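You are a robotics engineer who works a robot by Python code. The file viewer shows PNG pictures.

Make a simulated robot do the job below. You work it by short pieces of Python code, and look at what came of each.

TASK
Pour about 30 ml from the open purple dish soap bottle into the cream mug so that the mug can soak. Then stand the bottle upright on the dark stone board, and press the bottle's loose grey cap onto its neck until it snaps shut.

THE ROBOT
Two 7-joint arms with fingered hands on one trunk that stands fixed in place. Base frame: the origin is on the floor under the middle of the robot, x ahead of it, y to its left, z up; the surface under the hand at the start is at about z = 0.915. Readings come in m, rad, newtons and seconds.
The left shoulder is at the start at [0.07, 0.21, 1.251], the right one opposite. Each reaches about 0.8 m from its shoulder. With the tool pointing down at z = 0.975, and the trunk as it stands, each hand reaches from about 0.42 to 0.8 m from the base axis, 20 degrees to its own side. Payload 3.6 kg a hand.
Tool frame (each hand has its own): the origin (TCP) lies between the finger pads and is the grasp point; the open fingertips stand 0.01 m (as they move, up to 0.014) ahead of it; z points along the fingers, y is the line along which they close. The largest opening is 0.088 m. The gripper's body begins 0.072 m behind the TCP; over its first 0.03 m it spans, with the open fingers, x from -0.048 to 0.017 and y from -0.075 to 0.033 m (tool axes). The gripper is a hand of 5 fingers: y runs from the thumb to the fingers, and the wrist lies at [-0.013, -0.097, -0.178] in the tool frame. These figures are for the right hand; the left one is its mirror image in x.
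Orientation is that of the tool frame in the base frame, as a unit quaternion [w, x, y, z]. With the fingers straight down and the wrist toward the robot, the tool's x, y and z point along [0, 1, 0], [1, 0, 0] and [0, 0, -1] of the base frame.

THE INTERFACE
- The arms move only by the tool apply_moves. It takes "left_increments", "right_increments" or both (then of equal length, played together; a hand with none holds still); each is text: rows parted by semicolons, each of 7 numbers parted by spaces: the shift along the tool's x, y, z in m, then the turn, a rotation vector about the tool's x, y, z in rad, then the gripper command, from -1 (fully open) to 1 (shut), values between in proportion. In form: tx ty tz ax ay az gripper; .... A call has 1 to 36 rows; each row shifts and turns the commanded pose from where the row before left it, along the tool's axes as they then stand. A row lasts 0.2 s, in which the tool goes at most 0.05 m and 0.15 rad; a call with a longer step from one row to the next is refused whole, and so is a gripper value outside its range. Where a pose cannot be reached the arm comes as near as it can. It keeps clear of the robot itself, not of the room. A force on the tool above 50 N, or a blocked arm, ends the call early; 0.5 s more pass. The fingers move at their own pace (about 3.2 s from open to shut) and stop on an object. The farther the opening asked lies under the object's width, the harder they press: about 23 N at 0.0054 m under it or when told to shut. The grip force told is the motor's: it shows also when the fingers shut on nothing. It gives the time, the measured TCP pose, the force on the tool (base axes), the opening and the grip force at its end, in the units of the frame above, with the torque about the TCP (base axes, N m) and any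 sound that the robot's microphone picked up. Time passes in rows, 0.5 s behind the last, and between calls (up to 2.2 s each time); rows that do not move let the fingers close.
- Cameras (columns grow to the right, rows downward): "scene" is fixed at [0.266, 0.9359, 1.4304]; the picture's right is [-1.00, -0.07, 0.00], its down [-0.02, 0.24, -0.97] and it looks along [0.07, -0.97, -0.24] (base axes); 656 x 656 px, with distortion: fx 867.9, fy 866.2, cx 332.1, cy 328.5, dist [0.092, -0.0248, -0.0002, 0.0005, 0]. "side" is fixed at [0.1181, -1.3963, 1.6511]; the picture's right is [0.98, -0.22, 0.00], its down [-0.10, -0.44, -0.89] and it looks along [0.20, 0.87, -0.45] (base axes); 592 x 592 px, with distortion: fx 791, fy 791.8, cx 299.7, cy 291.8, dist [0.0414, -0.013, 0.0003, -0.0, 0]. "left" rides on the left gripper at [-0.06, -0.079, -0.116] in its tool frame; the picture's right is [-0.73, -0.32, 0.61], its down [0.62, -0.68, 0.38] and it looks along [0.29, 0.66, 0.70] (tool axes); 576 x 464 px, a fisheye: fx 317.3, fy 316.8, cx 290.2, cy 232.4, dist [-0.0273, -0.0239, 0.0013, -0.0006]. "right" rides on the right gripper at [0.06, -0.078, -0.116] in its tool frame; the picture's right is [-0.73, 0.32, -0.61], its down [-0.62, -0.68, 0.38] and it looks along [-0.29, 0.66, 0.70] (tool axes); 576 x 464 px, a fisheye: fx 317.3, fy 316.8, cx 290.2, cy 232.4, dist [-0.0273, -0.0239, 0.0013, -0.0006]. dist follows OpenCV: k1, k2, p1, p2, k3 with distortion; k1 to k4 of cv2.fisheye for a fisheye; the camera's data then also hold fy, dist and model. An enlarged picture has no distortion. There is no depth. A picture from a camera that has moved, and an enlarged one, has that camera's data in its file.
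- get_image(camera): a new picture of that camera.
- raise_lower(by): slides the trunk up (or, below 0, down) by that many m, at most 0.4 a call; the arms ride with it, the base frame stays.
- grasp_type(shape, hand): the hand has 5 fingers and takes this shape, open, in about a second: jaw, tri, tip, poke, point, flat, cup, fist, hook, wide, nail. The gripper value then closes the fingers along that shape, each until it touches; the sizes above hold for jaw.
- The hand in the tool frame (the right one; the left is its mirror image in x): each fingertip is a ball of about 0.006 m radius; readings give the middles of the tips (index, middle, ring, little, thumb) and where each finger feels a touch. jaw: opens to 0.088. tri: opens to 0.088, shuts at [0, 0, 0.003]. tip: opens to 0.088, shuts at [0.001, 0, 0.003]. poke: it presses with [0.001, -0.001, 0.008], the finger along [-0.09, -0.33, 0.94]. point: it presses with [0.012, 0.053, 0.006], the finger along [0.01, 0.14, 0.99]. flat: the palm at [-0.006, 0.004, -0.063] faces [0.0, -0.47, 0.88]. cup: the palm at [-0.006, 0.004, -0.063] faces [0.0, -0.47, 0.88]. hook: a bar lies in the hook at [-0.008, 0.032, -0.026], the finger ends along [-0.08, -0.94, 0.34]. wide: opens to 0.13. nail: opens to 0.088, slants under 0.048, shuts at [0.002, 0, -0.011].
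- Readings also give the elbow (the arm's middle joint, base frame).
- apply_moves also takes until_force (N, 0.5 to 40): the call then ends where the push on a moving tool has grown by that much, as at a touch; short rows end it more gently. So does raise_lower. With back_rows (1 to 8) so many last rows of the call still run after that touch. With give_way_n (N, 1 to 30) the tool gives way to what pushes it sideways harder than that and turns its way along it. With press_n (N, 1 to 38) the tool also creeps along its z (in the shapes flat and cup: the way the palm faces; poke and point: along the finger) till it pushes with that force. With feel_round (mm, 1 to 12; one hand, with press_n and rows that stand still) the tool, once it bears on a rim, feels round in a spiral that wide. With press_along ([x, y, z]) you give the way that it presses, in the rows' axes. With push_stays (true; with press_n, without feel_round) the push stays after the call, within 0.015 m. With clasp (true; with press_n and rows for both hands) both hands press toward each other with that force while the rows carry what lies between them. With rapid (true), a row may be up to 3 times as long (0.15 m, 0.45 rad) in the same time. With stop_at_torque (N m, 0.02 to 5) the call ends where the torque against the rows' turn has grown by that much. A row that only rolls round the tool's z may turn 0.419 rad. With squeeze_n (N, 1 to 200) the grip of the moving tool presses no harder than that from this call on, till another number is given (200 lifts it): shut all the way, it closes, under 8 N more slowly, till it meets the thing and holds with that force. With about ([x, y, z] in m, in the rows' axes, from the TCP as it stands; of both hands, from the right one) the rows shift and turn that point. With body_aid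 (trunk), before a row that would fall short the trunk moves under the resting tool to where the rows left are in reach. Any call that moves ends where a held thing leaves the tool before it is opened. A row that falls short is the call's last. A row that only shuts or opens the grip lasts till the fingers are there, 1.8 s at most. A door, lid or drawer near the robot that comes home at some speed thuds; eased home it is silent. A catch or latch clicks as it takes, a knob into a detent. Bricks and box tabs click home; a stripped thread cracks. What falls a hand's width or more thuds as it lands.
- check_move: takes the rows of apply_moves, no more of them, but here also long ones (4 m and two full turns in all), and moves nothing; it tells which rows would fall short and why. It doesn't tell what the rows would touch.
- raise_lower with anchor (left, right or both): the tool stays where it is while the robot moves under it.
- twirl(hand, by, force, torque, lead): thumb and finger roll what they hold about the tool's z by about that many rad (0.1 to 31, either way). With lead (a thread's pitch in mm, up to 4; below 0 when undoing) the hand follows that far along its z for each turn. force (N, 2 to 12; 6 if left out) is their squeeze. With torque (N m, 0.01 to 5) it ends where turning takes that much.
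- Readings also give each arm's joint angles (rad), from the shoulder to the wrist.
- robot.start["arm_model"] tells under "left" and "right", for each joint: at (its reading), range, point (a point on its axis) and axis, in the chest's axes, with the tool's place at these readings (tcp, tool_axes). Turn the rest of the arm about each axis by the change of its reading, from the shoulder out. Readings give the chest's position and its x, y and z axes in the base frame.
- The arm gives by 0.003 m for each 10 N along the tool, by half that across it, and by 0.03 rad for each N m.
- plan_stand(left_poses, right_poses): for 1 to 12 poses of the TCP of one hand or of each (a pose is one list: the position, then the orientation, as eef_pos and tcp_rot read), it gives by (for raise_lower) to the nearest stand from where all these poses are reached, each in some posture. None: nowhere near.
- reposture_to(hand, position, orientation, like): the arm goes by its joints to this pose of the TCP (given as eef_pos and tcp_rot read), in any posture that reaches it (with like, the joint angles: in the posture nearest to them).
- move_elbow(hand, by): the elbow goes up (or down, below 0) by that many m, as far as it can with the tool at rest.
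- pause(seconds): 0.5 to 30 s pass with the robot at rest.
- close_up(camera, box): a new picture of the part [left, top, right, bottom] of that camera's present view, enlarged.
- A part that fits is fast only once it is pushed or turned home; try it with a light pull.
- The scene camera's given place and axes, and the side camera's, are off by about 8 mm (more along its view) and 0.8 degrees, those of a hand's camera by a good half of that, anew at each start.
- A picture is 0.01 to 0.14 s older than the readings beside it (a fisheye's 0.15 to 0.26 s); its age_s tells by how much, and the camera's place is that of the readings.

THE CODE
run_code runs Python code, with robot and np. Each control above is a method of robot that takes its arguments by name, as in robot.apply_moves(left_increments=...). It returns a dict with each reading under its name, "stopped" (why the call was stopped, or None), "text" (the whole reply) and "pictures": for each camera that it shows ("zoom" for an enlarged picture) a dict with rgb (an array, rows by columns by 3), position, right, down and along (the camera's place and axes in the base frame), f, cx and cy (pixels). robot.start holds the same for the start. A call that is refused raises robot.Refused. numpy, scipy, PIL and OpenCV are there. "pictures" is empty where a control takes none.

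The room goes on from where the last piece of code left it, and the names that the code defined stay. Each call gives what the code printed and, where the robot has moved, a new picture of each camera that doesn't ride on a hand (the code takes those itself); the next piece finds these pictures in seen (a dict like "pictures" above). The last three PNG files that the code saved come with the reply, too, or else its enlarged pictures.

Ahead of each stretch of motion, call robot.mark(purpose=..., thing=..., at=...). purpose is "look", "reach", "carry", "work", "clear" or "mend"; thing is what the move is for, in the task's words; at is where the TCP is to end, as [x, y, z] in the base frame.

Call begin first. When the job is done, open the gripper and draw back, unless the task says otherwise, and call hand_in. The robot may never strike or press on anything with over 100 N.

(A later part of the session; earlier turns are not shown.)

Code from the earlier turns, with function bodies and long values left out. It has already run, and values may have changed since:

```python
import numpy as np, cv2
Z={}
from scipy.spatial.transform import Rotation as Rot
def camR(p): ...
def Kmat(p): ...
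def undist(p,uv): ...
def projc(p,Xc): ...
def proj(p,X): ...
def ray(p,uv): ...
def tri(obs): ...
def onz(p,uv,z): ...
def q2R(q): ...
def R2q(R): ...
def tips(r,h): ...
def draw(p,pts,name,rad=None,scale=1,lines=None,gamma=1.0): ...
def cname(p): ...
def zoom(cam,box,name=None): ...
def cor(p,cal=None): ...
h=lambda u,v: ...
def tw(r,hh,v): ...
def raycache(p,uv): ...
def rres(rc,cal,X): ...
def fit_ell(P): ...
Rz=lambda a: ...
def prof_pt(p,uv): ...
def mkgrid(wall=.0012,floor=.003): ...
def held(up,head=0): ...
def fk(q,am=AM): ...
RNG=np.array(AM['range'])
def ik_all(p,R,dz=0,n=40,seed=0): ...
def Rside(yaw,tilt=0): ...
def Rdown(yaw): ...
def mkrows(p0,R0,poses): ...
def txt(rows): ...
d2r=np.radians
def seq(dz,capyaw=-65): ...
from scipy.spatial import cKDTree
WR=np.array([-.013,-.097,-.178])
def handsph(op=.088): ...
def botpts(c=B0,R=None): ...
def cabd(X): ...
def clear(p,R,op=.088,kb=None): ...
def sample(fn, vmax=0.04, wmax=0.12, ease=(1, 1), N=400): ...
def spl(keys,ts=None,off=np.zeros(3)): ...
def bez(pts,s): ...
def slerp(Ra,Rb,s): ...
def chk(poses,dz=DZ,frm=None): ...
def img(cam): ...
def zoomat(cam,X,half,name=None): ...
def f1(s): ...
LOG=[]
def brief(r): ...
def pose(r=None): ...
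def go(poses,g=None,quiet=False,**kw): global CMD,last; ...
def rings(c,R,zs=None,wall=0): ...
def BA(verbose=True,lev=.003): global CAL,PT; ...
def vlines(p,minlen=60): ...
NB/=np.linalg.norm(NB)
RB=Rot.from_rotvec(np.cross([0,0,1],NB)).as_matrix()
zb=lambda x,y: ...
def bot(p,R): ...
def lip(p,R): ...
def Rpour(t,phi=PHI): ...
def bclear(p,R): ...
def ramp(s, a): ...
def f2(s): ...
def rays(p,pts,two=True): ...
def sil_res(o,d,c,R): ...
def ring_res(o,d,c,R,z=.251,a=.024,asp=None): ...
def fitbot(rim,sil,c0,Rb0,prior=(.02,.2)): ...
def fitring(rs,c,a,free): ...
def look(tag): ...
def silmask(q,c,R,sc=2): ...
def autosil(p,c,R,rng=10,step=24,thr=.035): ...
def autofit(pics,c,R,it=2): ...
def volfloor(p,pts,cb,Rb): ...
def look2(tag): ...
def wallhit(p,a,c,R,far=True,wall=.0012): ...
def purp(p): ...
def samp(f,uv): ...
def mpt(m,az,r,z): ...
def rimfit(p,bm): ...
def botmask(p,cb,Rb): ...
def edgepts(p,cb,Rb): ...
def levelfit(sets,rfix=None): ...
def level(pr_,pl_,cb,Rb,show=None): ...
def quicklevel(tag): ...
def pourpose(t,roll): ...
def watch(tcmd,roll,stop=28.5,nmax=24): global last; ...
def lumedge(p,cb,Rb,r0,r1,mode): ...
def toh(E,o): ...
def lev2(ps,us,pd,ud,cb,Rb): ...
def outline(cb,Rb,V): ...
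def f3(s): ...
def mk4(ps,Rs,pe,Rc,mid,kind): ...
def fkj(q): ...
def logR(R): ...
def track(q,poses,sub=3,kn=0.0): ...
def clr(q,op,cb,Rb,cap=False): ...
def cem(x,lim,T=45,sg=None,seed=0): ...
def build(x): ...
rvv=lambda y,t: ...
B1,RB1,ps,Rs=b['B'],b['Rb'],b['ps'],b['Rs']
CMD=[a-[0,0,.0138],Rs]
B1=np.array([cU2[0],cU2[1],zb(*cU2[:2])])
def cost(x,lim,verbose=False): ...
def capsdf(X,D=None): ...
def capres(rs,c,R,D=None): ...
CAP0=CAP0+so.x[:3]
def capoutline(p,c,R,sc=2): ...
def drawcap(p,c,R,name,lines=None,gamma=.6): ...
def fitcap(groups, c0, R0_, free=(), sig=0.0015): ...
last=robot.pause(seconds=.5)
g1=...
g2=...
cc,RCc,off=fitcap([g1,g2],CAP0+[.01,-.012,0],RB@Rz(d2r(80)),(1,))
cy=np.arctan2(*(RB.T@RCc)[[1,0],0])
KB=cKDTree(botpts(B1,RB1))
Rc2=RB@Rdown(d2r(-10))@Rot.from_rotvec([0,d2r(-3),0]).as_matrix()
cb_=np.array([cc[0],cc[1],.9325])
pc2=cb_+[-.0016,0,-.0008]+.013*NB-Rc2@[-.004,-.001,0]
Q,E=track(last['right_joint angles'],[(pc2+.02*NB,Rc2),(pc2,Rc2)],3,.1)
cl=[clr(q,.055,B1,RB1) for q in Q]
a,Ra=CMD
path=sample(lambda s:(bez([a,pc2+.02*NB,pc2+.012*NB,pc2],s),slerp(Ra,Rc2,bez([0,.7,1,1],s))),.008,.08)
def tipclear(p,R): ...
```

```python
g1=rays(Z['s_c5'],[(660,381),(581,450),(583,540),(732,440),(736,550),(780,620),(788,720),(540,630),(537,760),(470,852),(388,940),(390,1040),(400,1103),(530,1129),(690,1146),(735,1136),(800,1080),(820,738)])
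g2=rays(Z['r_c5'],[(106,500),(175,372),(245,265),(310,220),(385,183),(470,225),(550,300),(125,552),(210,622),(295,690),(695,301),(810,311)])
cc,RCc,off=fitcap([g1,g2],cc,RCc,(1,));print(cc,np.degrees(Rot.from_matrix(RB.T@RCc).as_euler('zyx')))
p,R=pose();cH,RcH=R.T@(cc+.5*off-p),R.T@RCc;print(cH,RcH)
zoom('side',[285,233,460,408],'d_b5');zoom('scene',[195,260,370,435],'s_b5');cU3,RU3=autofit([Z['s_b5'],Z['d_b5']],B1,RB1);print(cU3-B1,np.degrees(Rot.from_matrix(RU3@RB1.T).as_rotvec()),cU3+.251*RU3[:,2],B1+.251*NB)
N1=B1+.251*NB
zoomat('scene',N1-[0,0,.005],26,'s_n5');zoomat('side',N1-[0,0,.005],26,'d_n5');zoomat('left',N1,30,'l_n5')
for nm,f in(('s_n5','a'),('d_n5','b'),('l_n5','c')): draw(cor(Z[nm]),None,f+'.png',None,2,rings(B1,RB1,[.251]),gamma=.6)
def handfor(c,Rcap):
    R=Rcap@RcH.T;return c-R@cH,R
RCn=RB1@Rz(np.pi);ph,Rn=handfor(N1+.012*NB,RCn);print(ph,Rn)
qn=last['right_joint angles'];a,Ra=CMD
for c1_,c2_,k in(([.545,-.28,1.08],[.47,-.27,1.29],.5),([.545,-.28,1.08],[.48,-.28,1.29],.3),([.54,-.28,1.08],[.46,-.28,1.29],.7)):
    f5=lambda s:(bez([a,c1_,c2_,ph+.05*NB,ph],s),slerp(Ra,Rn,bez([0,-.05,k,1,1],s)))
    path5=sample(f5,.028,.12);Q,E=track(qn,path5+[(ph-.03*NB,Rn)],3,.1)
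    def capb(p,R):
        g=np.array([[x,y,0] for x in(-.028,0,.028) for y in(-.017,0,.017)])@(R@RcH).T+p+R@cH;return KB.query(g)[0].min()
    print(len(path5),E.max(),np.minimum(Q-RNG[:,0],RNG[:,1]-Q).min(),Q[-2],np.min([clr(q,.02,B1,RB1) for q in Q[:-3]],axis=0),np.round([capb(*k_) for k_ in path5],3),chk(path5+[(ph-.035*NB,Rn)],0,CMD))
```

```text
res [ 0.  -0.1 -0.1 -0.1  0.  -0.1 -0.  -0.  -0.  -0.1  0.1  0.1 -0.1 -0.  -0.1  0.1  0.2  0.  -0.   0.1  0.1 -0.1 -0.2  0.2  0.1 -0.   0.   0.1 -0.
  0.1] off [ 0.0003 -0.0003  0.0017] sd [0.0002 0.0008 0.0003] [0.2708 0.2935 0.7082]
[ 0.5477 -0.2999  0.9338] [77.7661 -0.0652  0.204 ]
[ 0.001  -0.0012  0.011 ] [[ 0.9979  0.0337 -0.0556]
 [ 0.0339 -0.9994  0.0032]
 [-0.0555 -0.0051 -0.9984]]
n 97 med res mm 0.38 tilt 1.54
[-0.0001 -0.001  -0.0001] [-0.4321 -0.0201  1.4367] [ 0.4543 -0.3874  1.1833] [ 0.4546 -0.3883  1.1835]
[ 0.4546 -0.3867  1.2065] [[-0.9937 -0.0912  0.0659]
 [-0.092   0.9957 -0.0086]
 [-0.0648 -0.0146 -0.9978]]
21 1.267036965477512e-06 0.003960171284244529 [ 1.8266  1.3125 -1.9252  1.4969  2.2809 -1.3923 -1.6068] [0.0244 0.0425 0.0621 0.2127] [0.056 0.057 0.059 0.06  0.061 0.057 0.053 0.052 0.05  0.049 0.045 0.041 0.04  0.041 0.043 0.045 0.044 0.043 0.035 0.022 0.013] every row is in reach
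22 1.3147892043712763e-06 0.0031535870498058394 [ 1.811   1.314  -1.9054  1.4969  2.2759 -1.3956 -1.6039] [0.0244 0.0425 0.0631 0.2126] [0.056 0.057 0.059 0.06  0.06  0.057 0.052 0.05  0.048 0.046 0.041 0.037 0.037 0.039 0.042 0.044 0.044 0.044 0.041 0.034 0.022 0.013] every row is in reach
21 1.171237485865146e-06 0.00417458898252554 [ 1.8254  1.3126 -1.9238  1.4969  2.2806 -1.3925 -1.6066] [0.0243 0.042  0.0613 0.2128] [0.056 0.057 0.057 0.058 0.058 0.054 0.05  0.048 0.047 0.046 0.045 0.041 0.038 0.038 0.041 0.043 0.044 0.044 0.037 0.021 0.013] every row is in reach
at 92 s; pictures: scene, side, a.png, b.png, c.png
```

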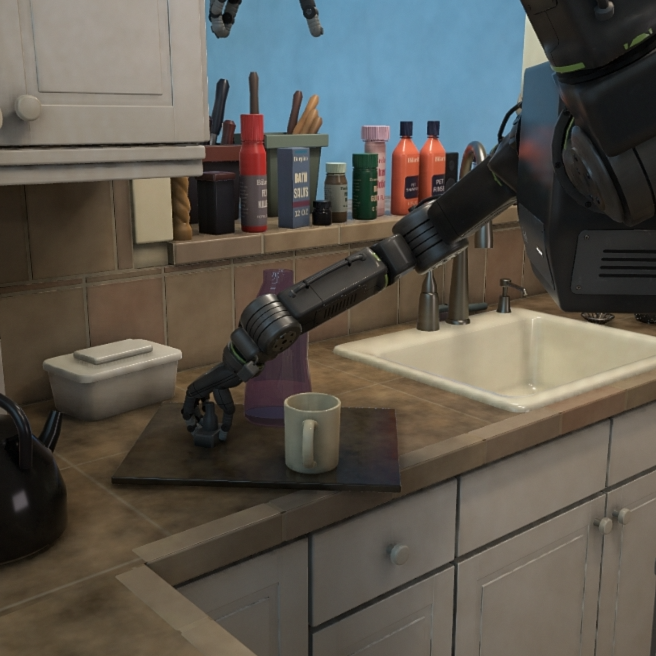

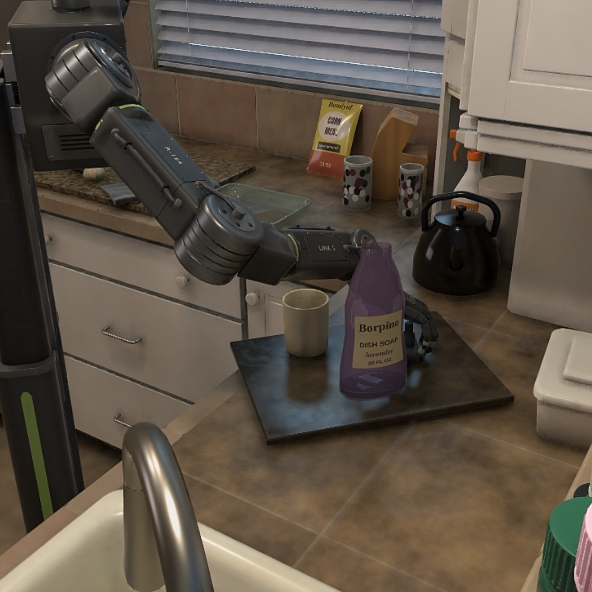

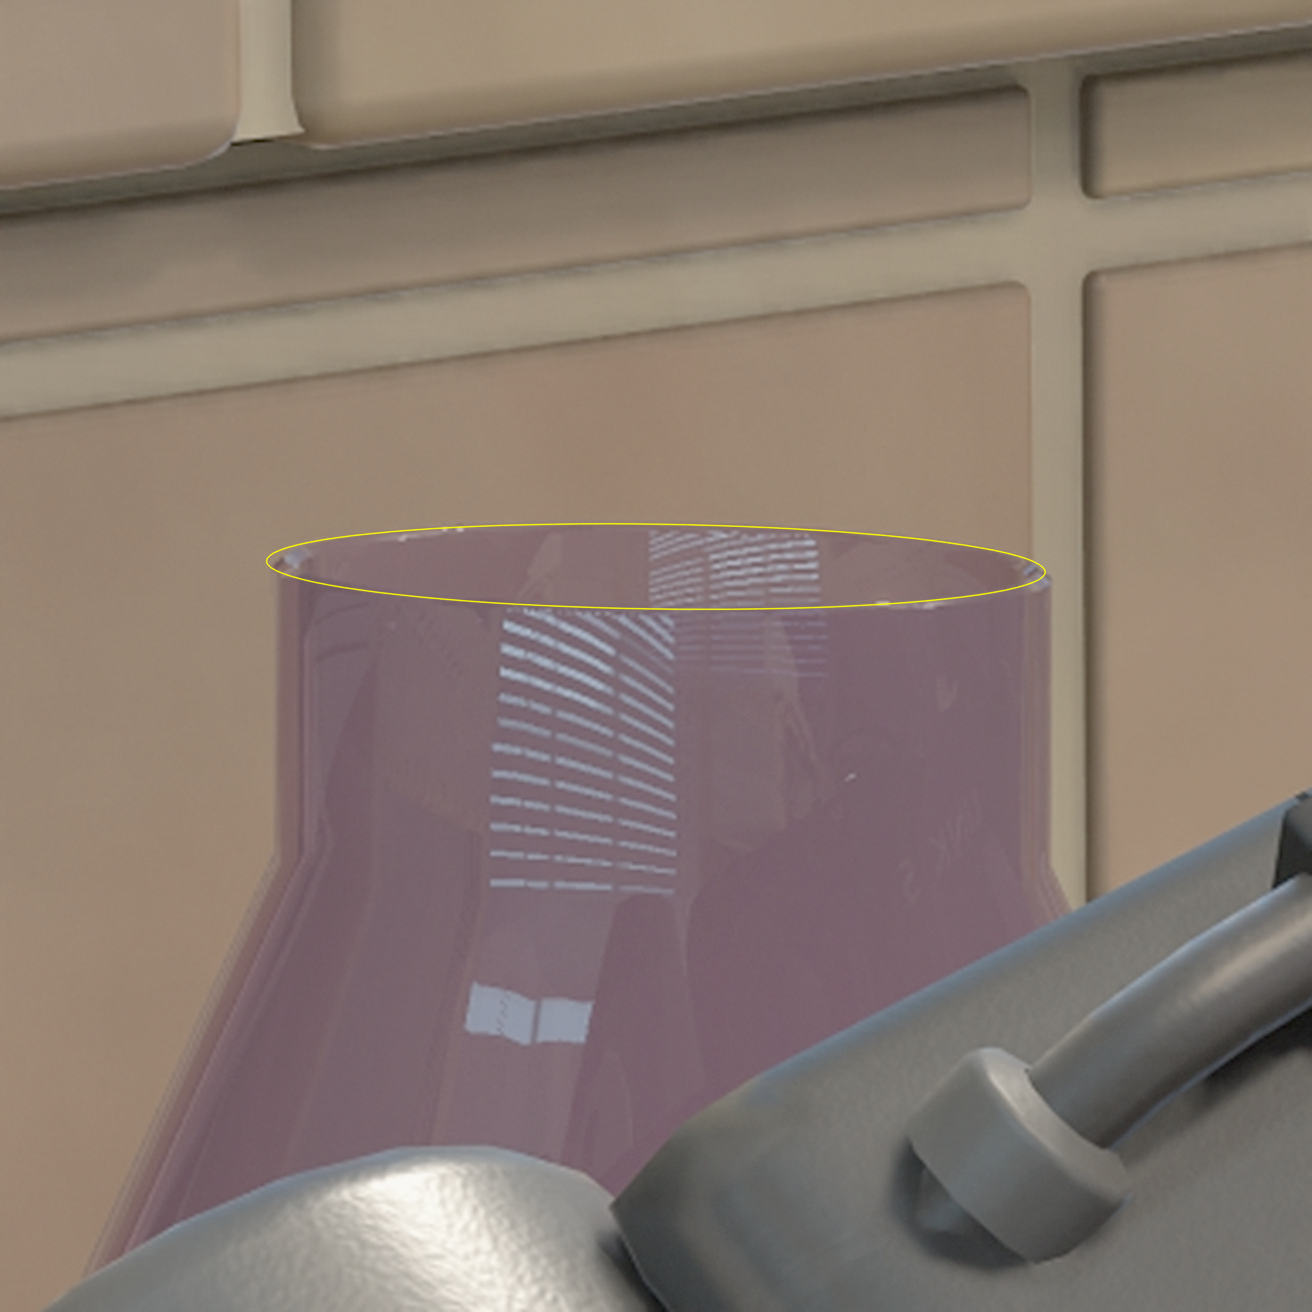

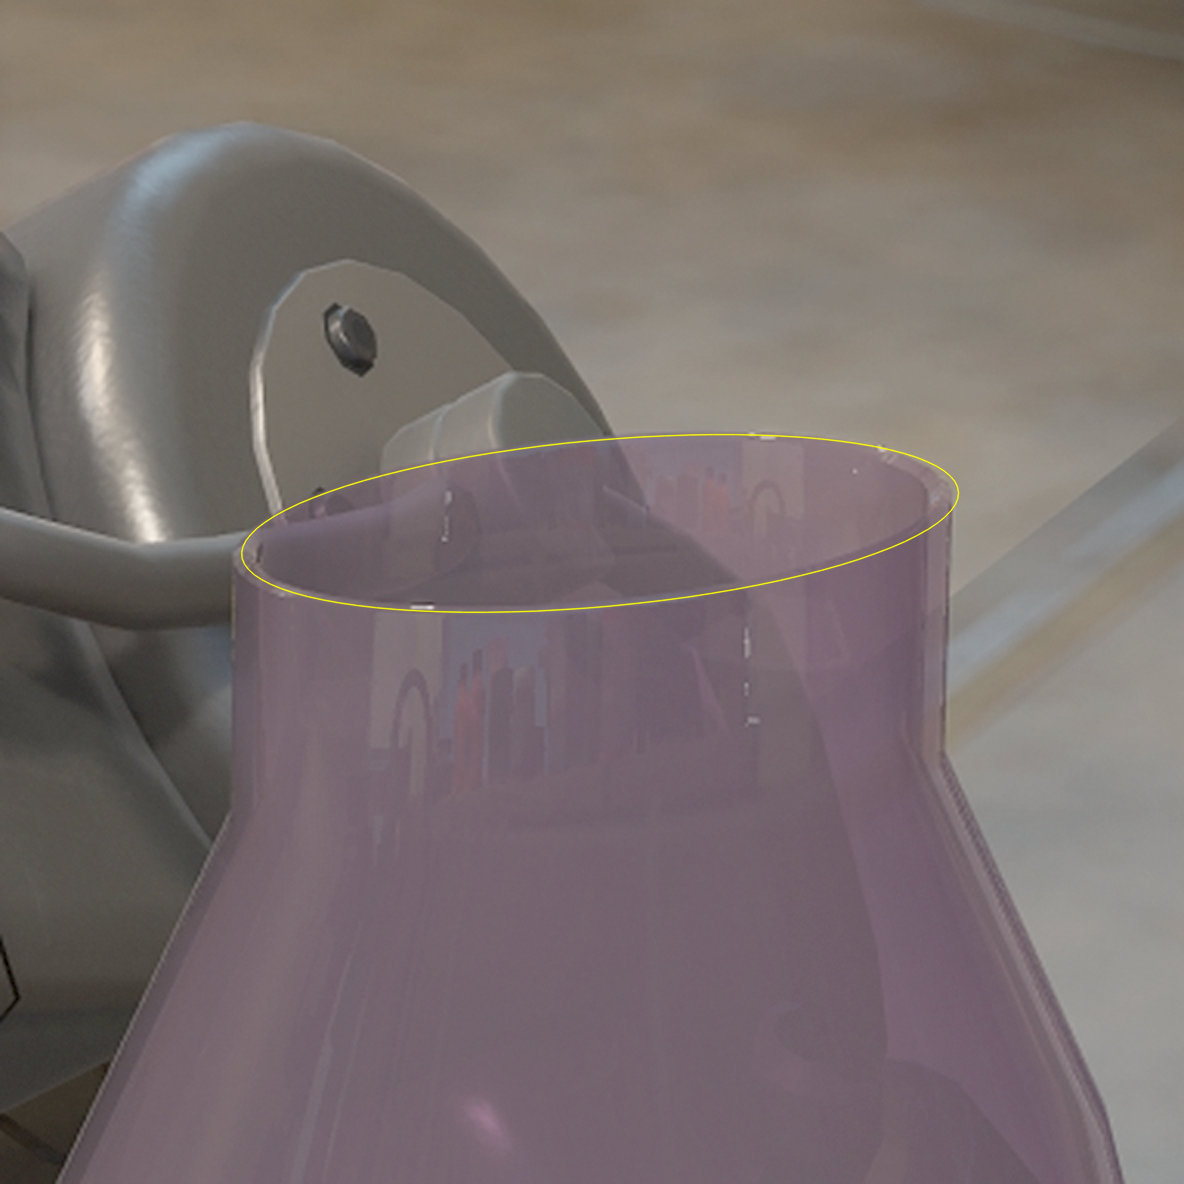

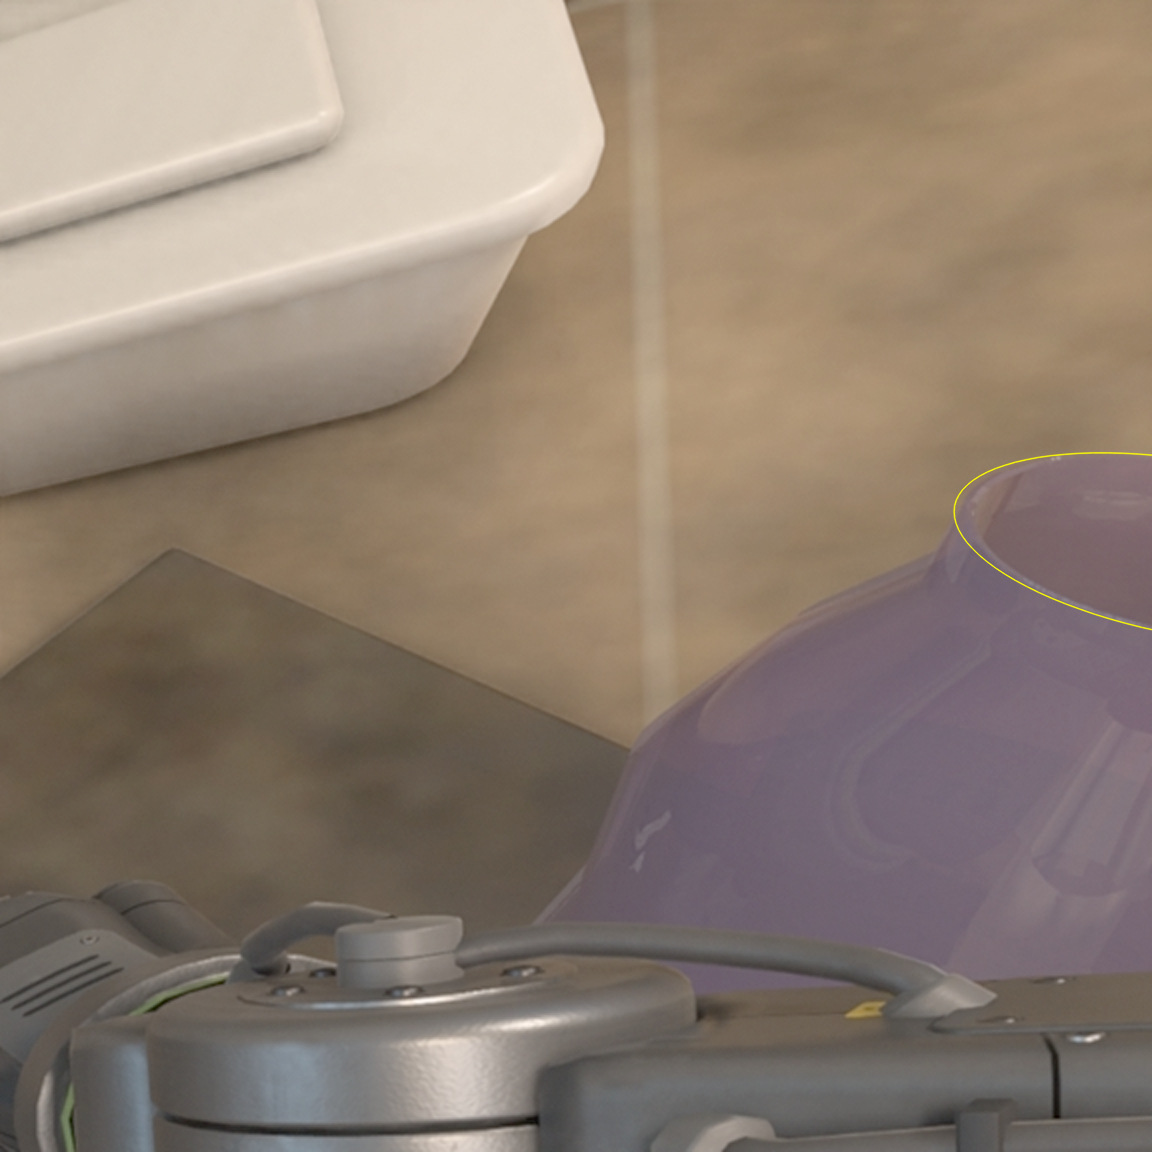

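```python
RCn=RB1@Rz(np.pi)
ph,Rn=handfor(N1+.012*NB,RCn)
a,Ra=CMD
f5=lambda s:(bez([a,[.545,-.28,1.08],[.47,-.27,1.29],ph+.05*NB,ph],s),slerp(Ra,Rn,bez([0,-.05,.5,1,1],s)))
path5=sample(f5,.028,.12)
print(len(path5)); print(np.round([k[0] for k in path5],3))
print(chk(path5,0,CMD))
pfin,_=handfor(N1-.0185*NB,RCn);print(pfin,ph)
robot.mark(purpose='carry',thing='grey cap',at=[float(x) for x in ph])
r=go(path5,1)
for c in ['scene','side','right']:
    p=zoomat(c,N1+[0,0,.02],{'scene':55,'side':50,'right':130}[c],c[:2]+'_k0')
pp,RR=pose();cc=CMD[0]+CMD[1]@cH;RC=CMD[1]@RcH
for c,n in [('sc','a'),('si','b'),('ri','c')]:
    drawcap(Z[c+'_k0'],cc,RC,n+'.png',rings(B1,RB1,[.2325,.251]))
```

```text
21
[[ 0.548 -0.298  0.954]
 [ 0.546 -0.295  0.973]
 [ 0.543 -0.292  1.001]
 [ 0.539 -0.29   1.028]
 [ 0.534 -0.289  1.055]
 [ 0.528 -0.289  1.082]
 [ 0.521 -0.29   1.109]
 [ 0.513 -0.293  1.134]
 [ 0.506 -0.296  1.156]
 [ 0.5   -0.3    1.175]
 [ 0.494 -0.306  1.191]
 [ 0.488 -0.312  1.204]
 [ 0.482 -0.318  1.216]
 [ 0.477 -0.326  1.225]
 [ 0.472 -0.334  1.232]
 [ 0.468 -0.343  1.236]
 [ 0.463 -0.353  1.238]
 [ 0.46  -0.364  1.237]
 [ 0.456 -0.376  1.23 ]
 [ 0.455 -0.385  1.216]
 [ 0.455 -0.387  1.207]]
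every row is in reach
[ 0.455  -0.3872  1.176 ] [ 0.4546 -0.3867  1.2065]
t: 96.9
right_eef_pos: [0.4544, -0.3873, 1.2074]
right_tcp_rot: [0.036, -0.044, 0.998, -0.006]
right_force: [0.3, -0.1, 0.3]
right_wrist_torque: [0.02, 0.03, -0.02]
right_opening: 0.0228
right_gripper_force: 23.0
right_shape: jaw
right_fingertips: [[0.0053, 0.0183, 0.0033], [-0.0083, 0.019, 0.0027], [-0.023, 0.0175, 0.0005], [-0.0358, 0.0135, -0.0102], [0.0001, -0.0224, 0.0021]]
right_touch: [[0.0052, 0.0164, 0.0042], [-0.0085, 0.0155, 0.0025], [-0.0223, 0.0141, 0.0], -, [-0.0003, -0.018, 0.0021]]
right_joint angles: [1.813, 1.335, -1.885, 1.525, 2.26, -1.396, -1.585]
right_elbow: [0.167, -0.5009, 1.412]
right joints allow a turn about the tool's z of: [2.269, 0.0]
chest position: [0.0035, -0.0033, 1.394]
stopped None err mm [-0.2 -0.6  0.9] deg [ 0.   -0.38 -0.21]
at 97 s; pictures: scene, side, a.png, b.png, c.png
```

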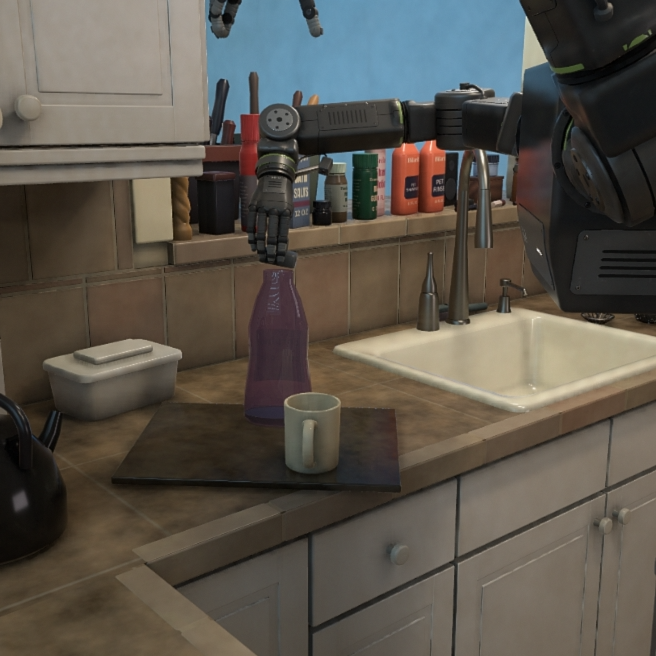

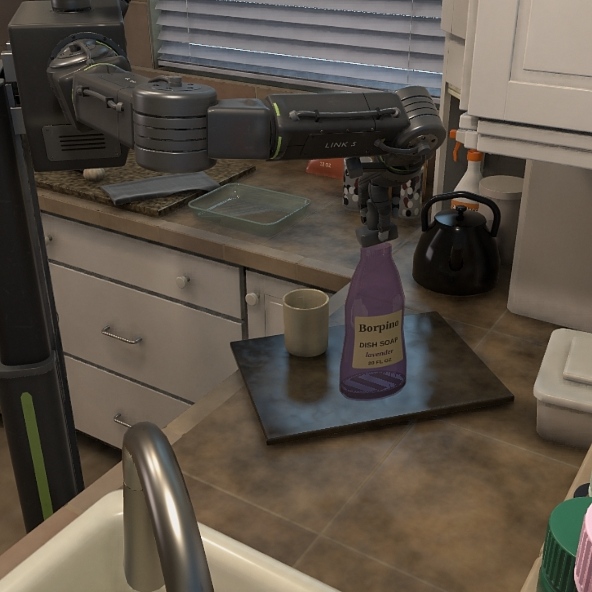

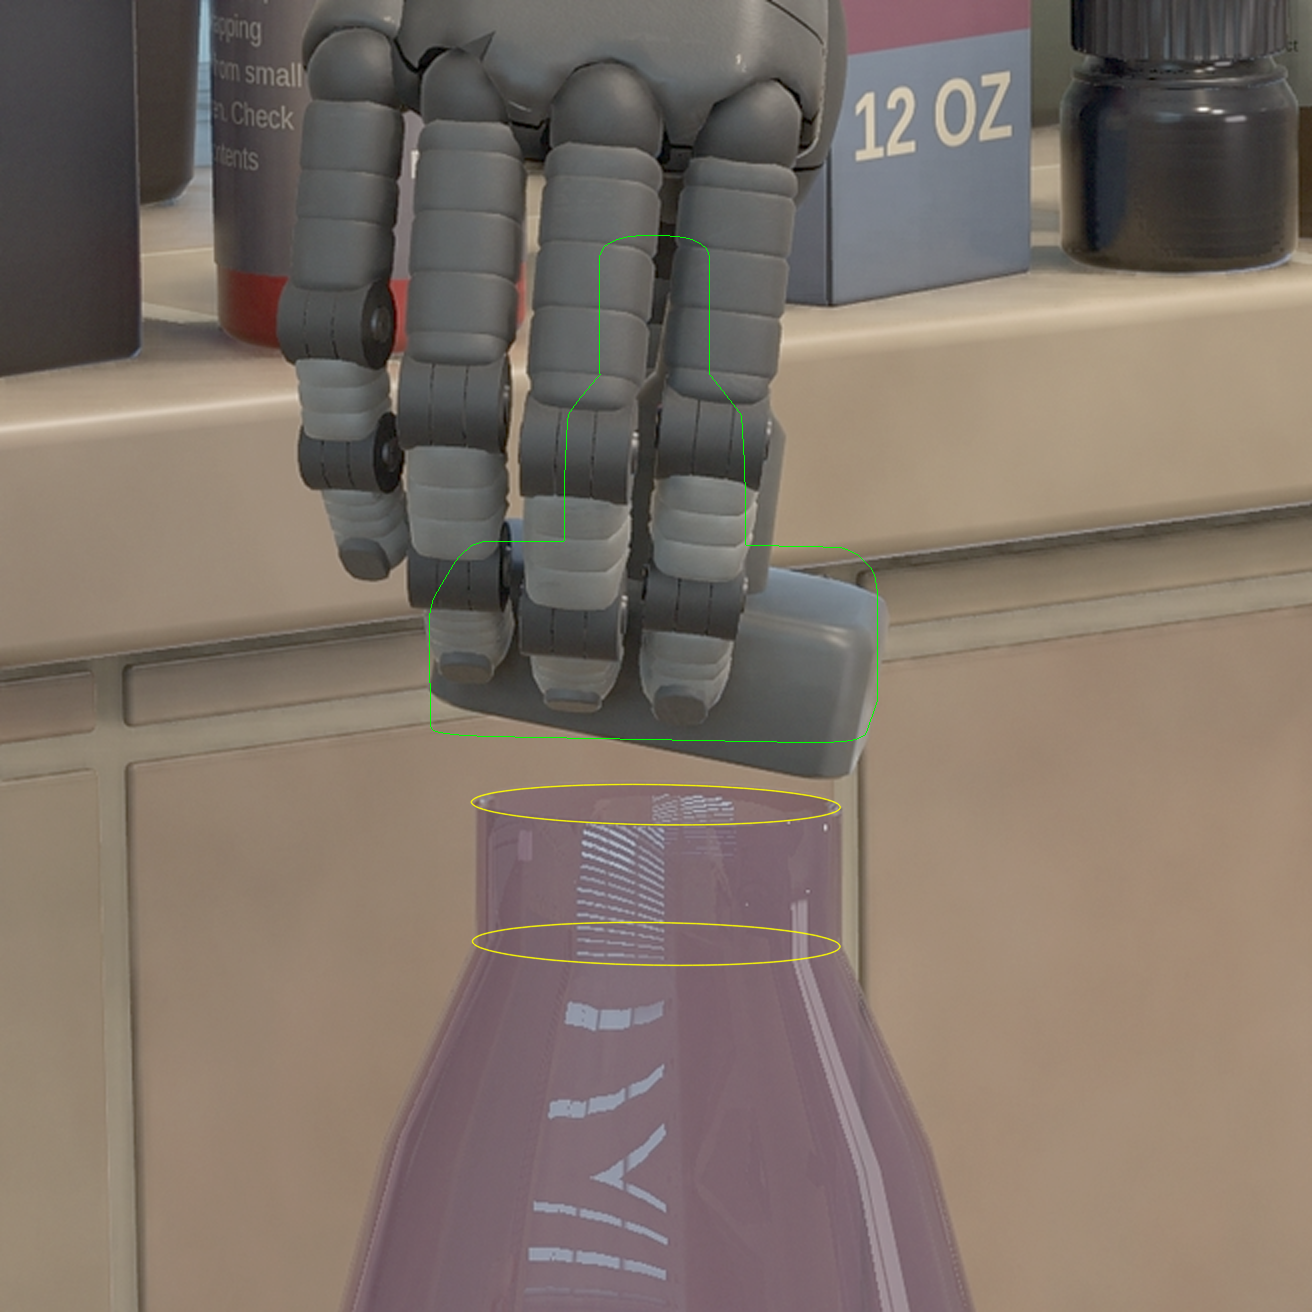

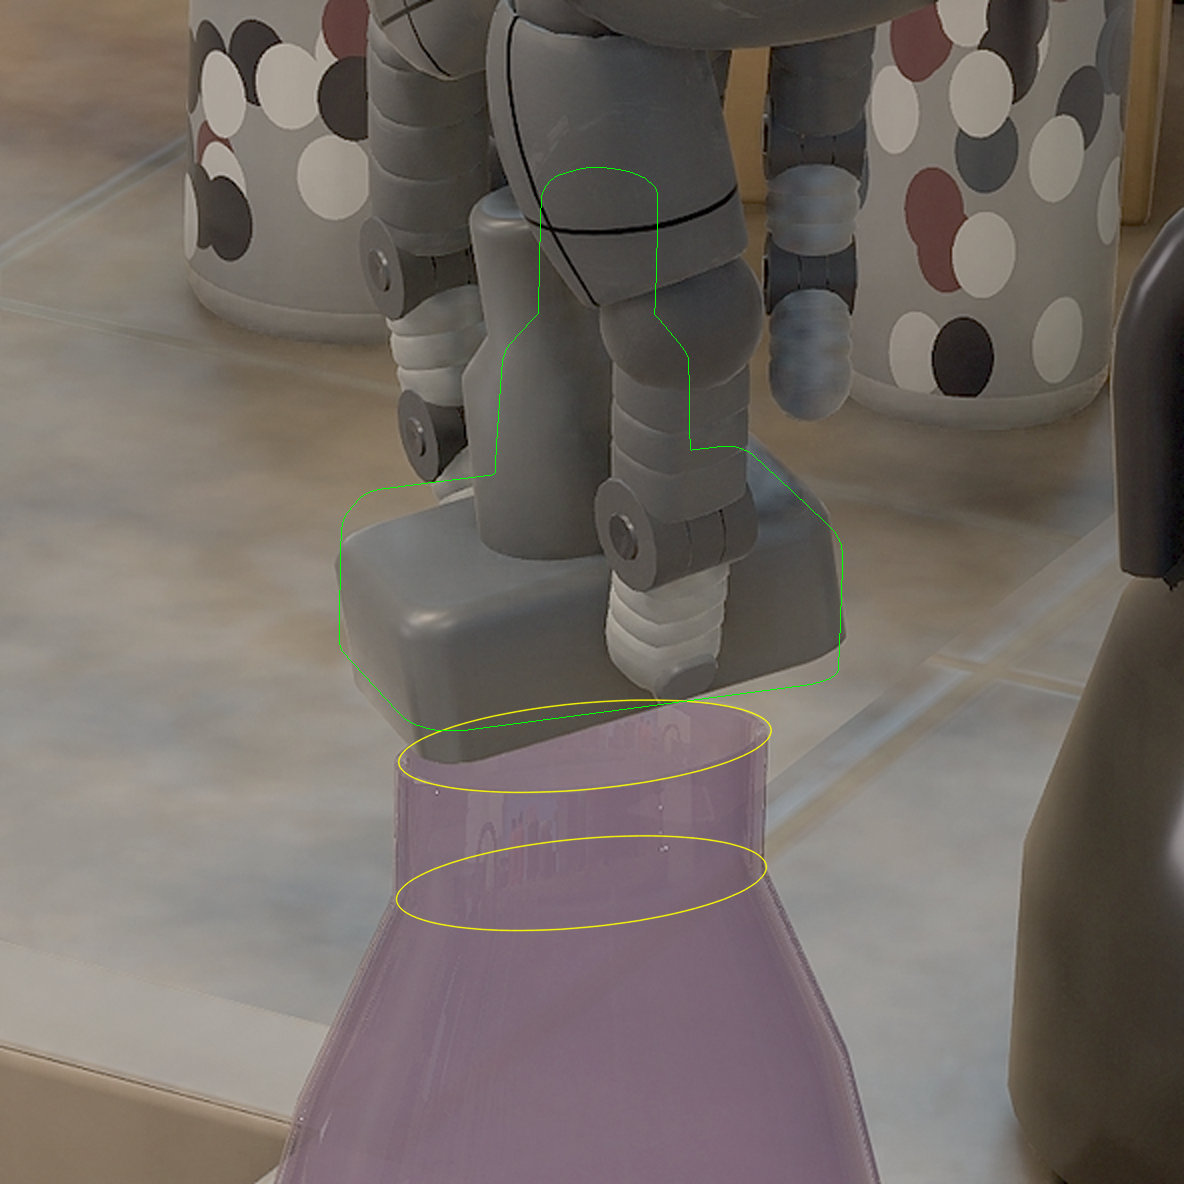

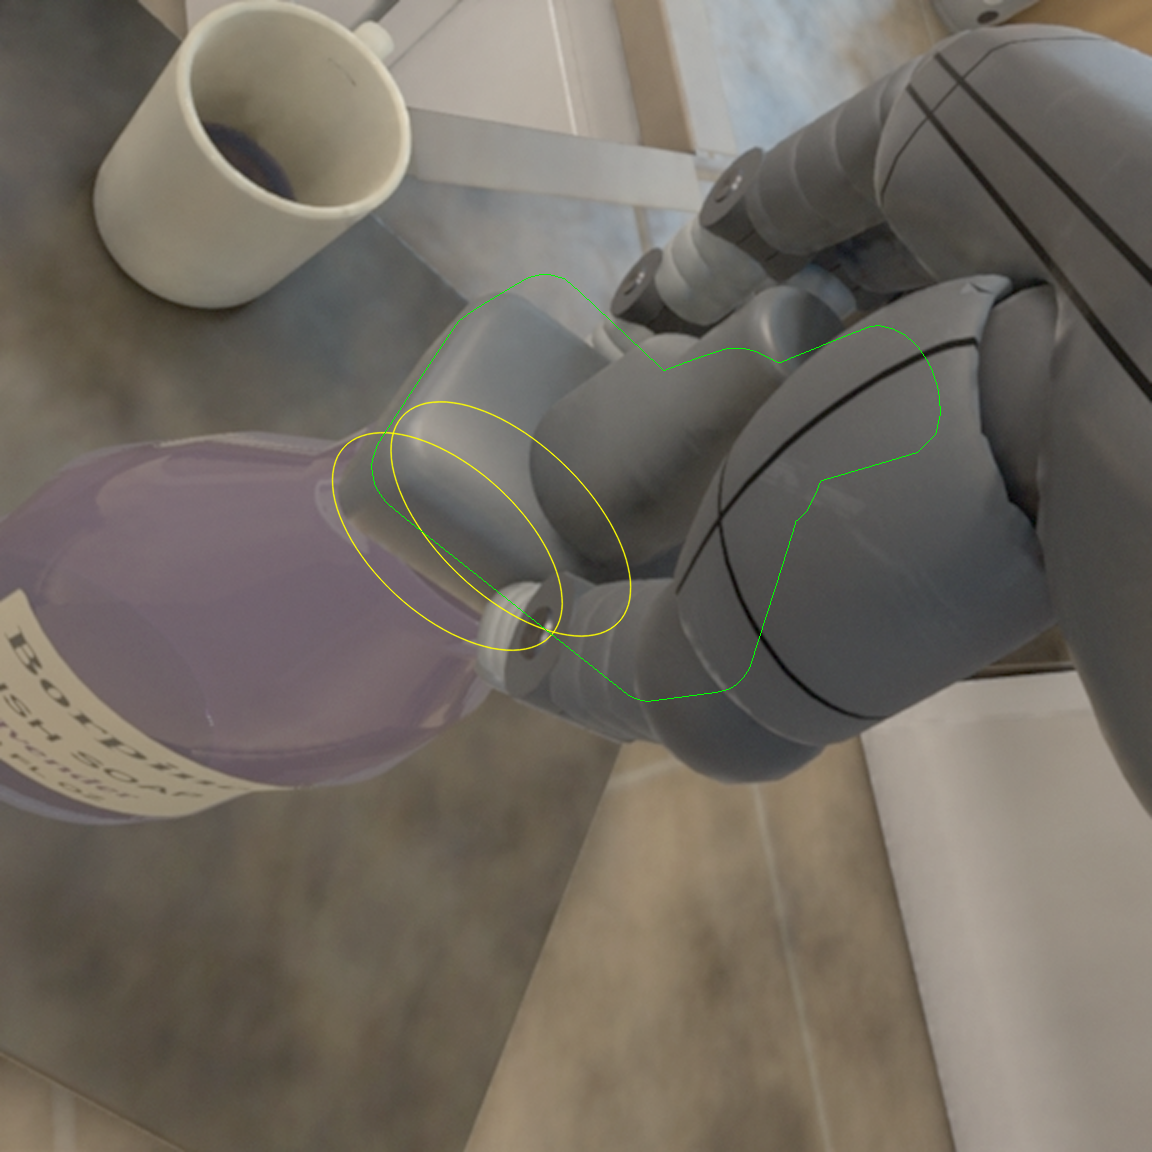

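```python
gs=rays(Z['sc_k0'],[(450,706),(550,727),(650,747),(750,767),(815,777),(860,762),(878,700),(886,640),(882,605),(800,571),(840,583),(428,650),(510,519)])
gd=rays(Z['si_k0'],[(336,565),(345,620),(356,682),(380,720),(415,756),(450,762),(550,735),(750,679),(830,650),(845,635),(836,570),(828,510),(790,470),(380,520),(470,220),(478,280),(463,375),(470,450),(490,195)])
gr=rays(Z['ri_k0'],[(500,291),(465,310),(420,370),(360,450),(340,490),(350,520),(400,560),(450,595),(560,315),(600,343),(680,335),(740,315),(790,286),(830,305)])
Rg0=Rot.from_rotvec([0,-d2r(10),0]).as_matrix()@RC
ck,Rk,off=fitcap([gs+gd,gr],cc,Rg0,free=(1,))
print(ck,ck-N1,np.degrees(Rot.from_matrix(Rk@RCn.T).as_rotvec()))
print('in hand',CMD[1].T@(ck-CMD[0]),np.degrees(Rot.from_matrix(CMD[1].T@Rk@RcH.T).as_rotvec()))
for c,n in [('sc','a'),('si','b'),('ri','c')]:
    drawcap(Z[c+'_k0'],ck+(off if c=='ri' else 0),Rk,n+'.png',rings(B1,RB1,[.2325,.251]))
for r_ in LOG[-4:]:
    print(r_['t'],r_['right_opening'],r_['right_fingertips'],r_['right_touch'])
```

```text
res [ 0.1  0.1  0.1  0.  -0.2  0.5  0.5  0.2  0.1  0.2 -0.3 -0.  -0.6 -0.  -0.1 -0.1  0.3 -0.1  0.  -0.  -0.  -0.4 -0.   0.   0.6  0.5  0.1 -0.1 -0.
  0.1 -0.2 -0.1 -0.2  0.4 -0.2 -0.2 -0.1  0.1  0.3  0.2  0.5  0.9  0.   0.2  0.1 -0.9] off [-0.0014 -0.0033 -0.0003] sd [0.0001 0.0002 0.0001] [0.2067 0.1614 0.6019]
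[ 0.4558 -0.3885  1.195 ] [ 0.0012 -0.0002  0.0116] [ -0.0775 -10.0851  -2.5497]
in hand [-0.0002 -0.0017  0.0115] [ 1.1698 -9.9978  2.6253]
85.0 0.0104 [[0.0095, 0.0032, 0.0008], [-0.0105, 0.0171, 0.0044], [-0.0237, 0.0056, -0.0002], [-0.0351, 0.007, -0.0094], [0.0012, -0.0101, 0.0006]] [[0.0068, 0.0034, 0.0017], [-0.0089, 0.0139, 0.0035], None, None, [-0.0003, -0.0053, 0.0013]]
Traceback (most recent call last):
  File "code68", line 11, in <module>
    print(r_['t'],r_['right_opening'],r_['right_fingertips'],r_['right_touch'])
                                                             ~~^^^^^^^^^^^^^^^
KeyError: 'right_touch'
at 97 s; pictures: a.png, b.png, c.png
```

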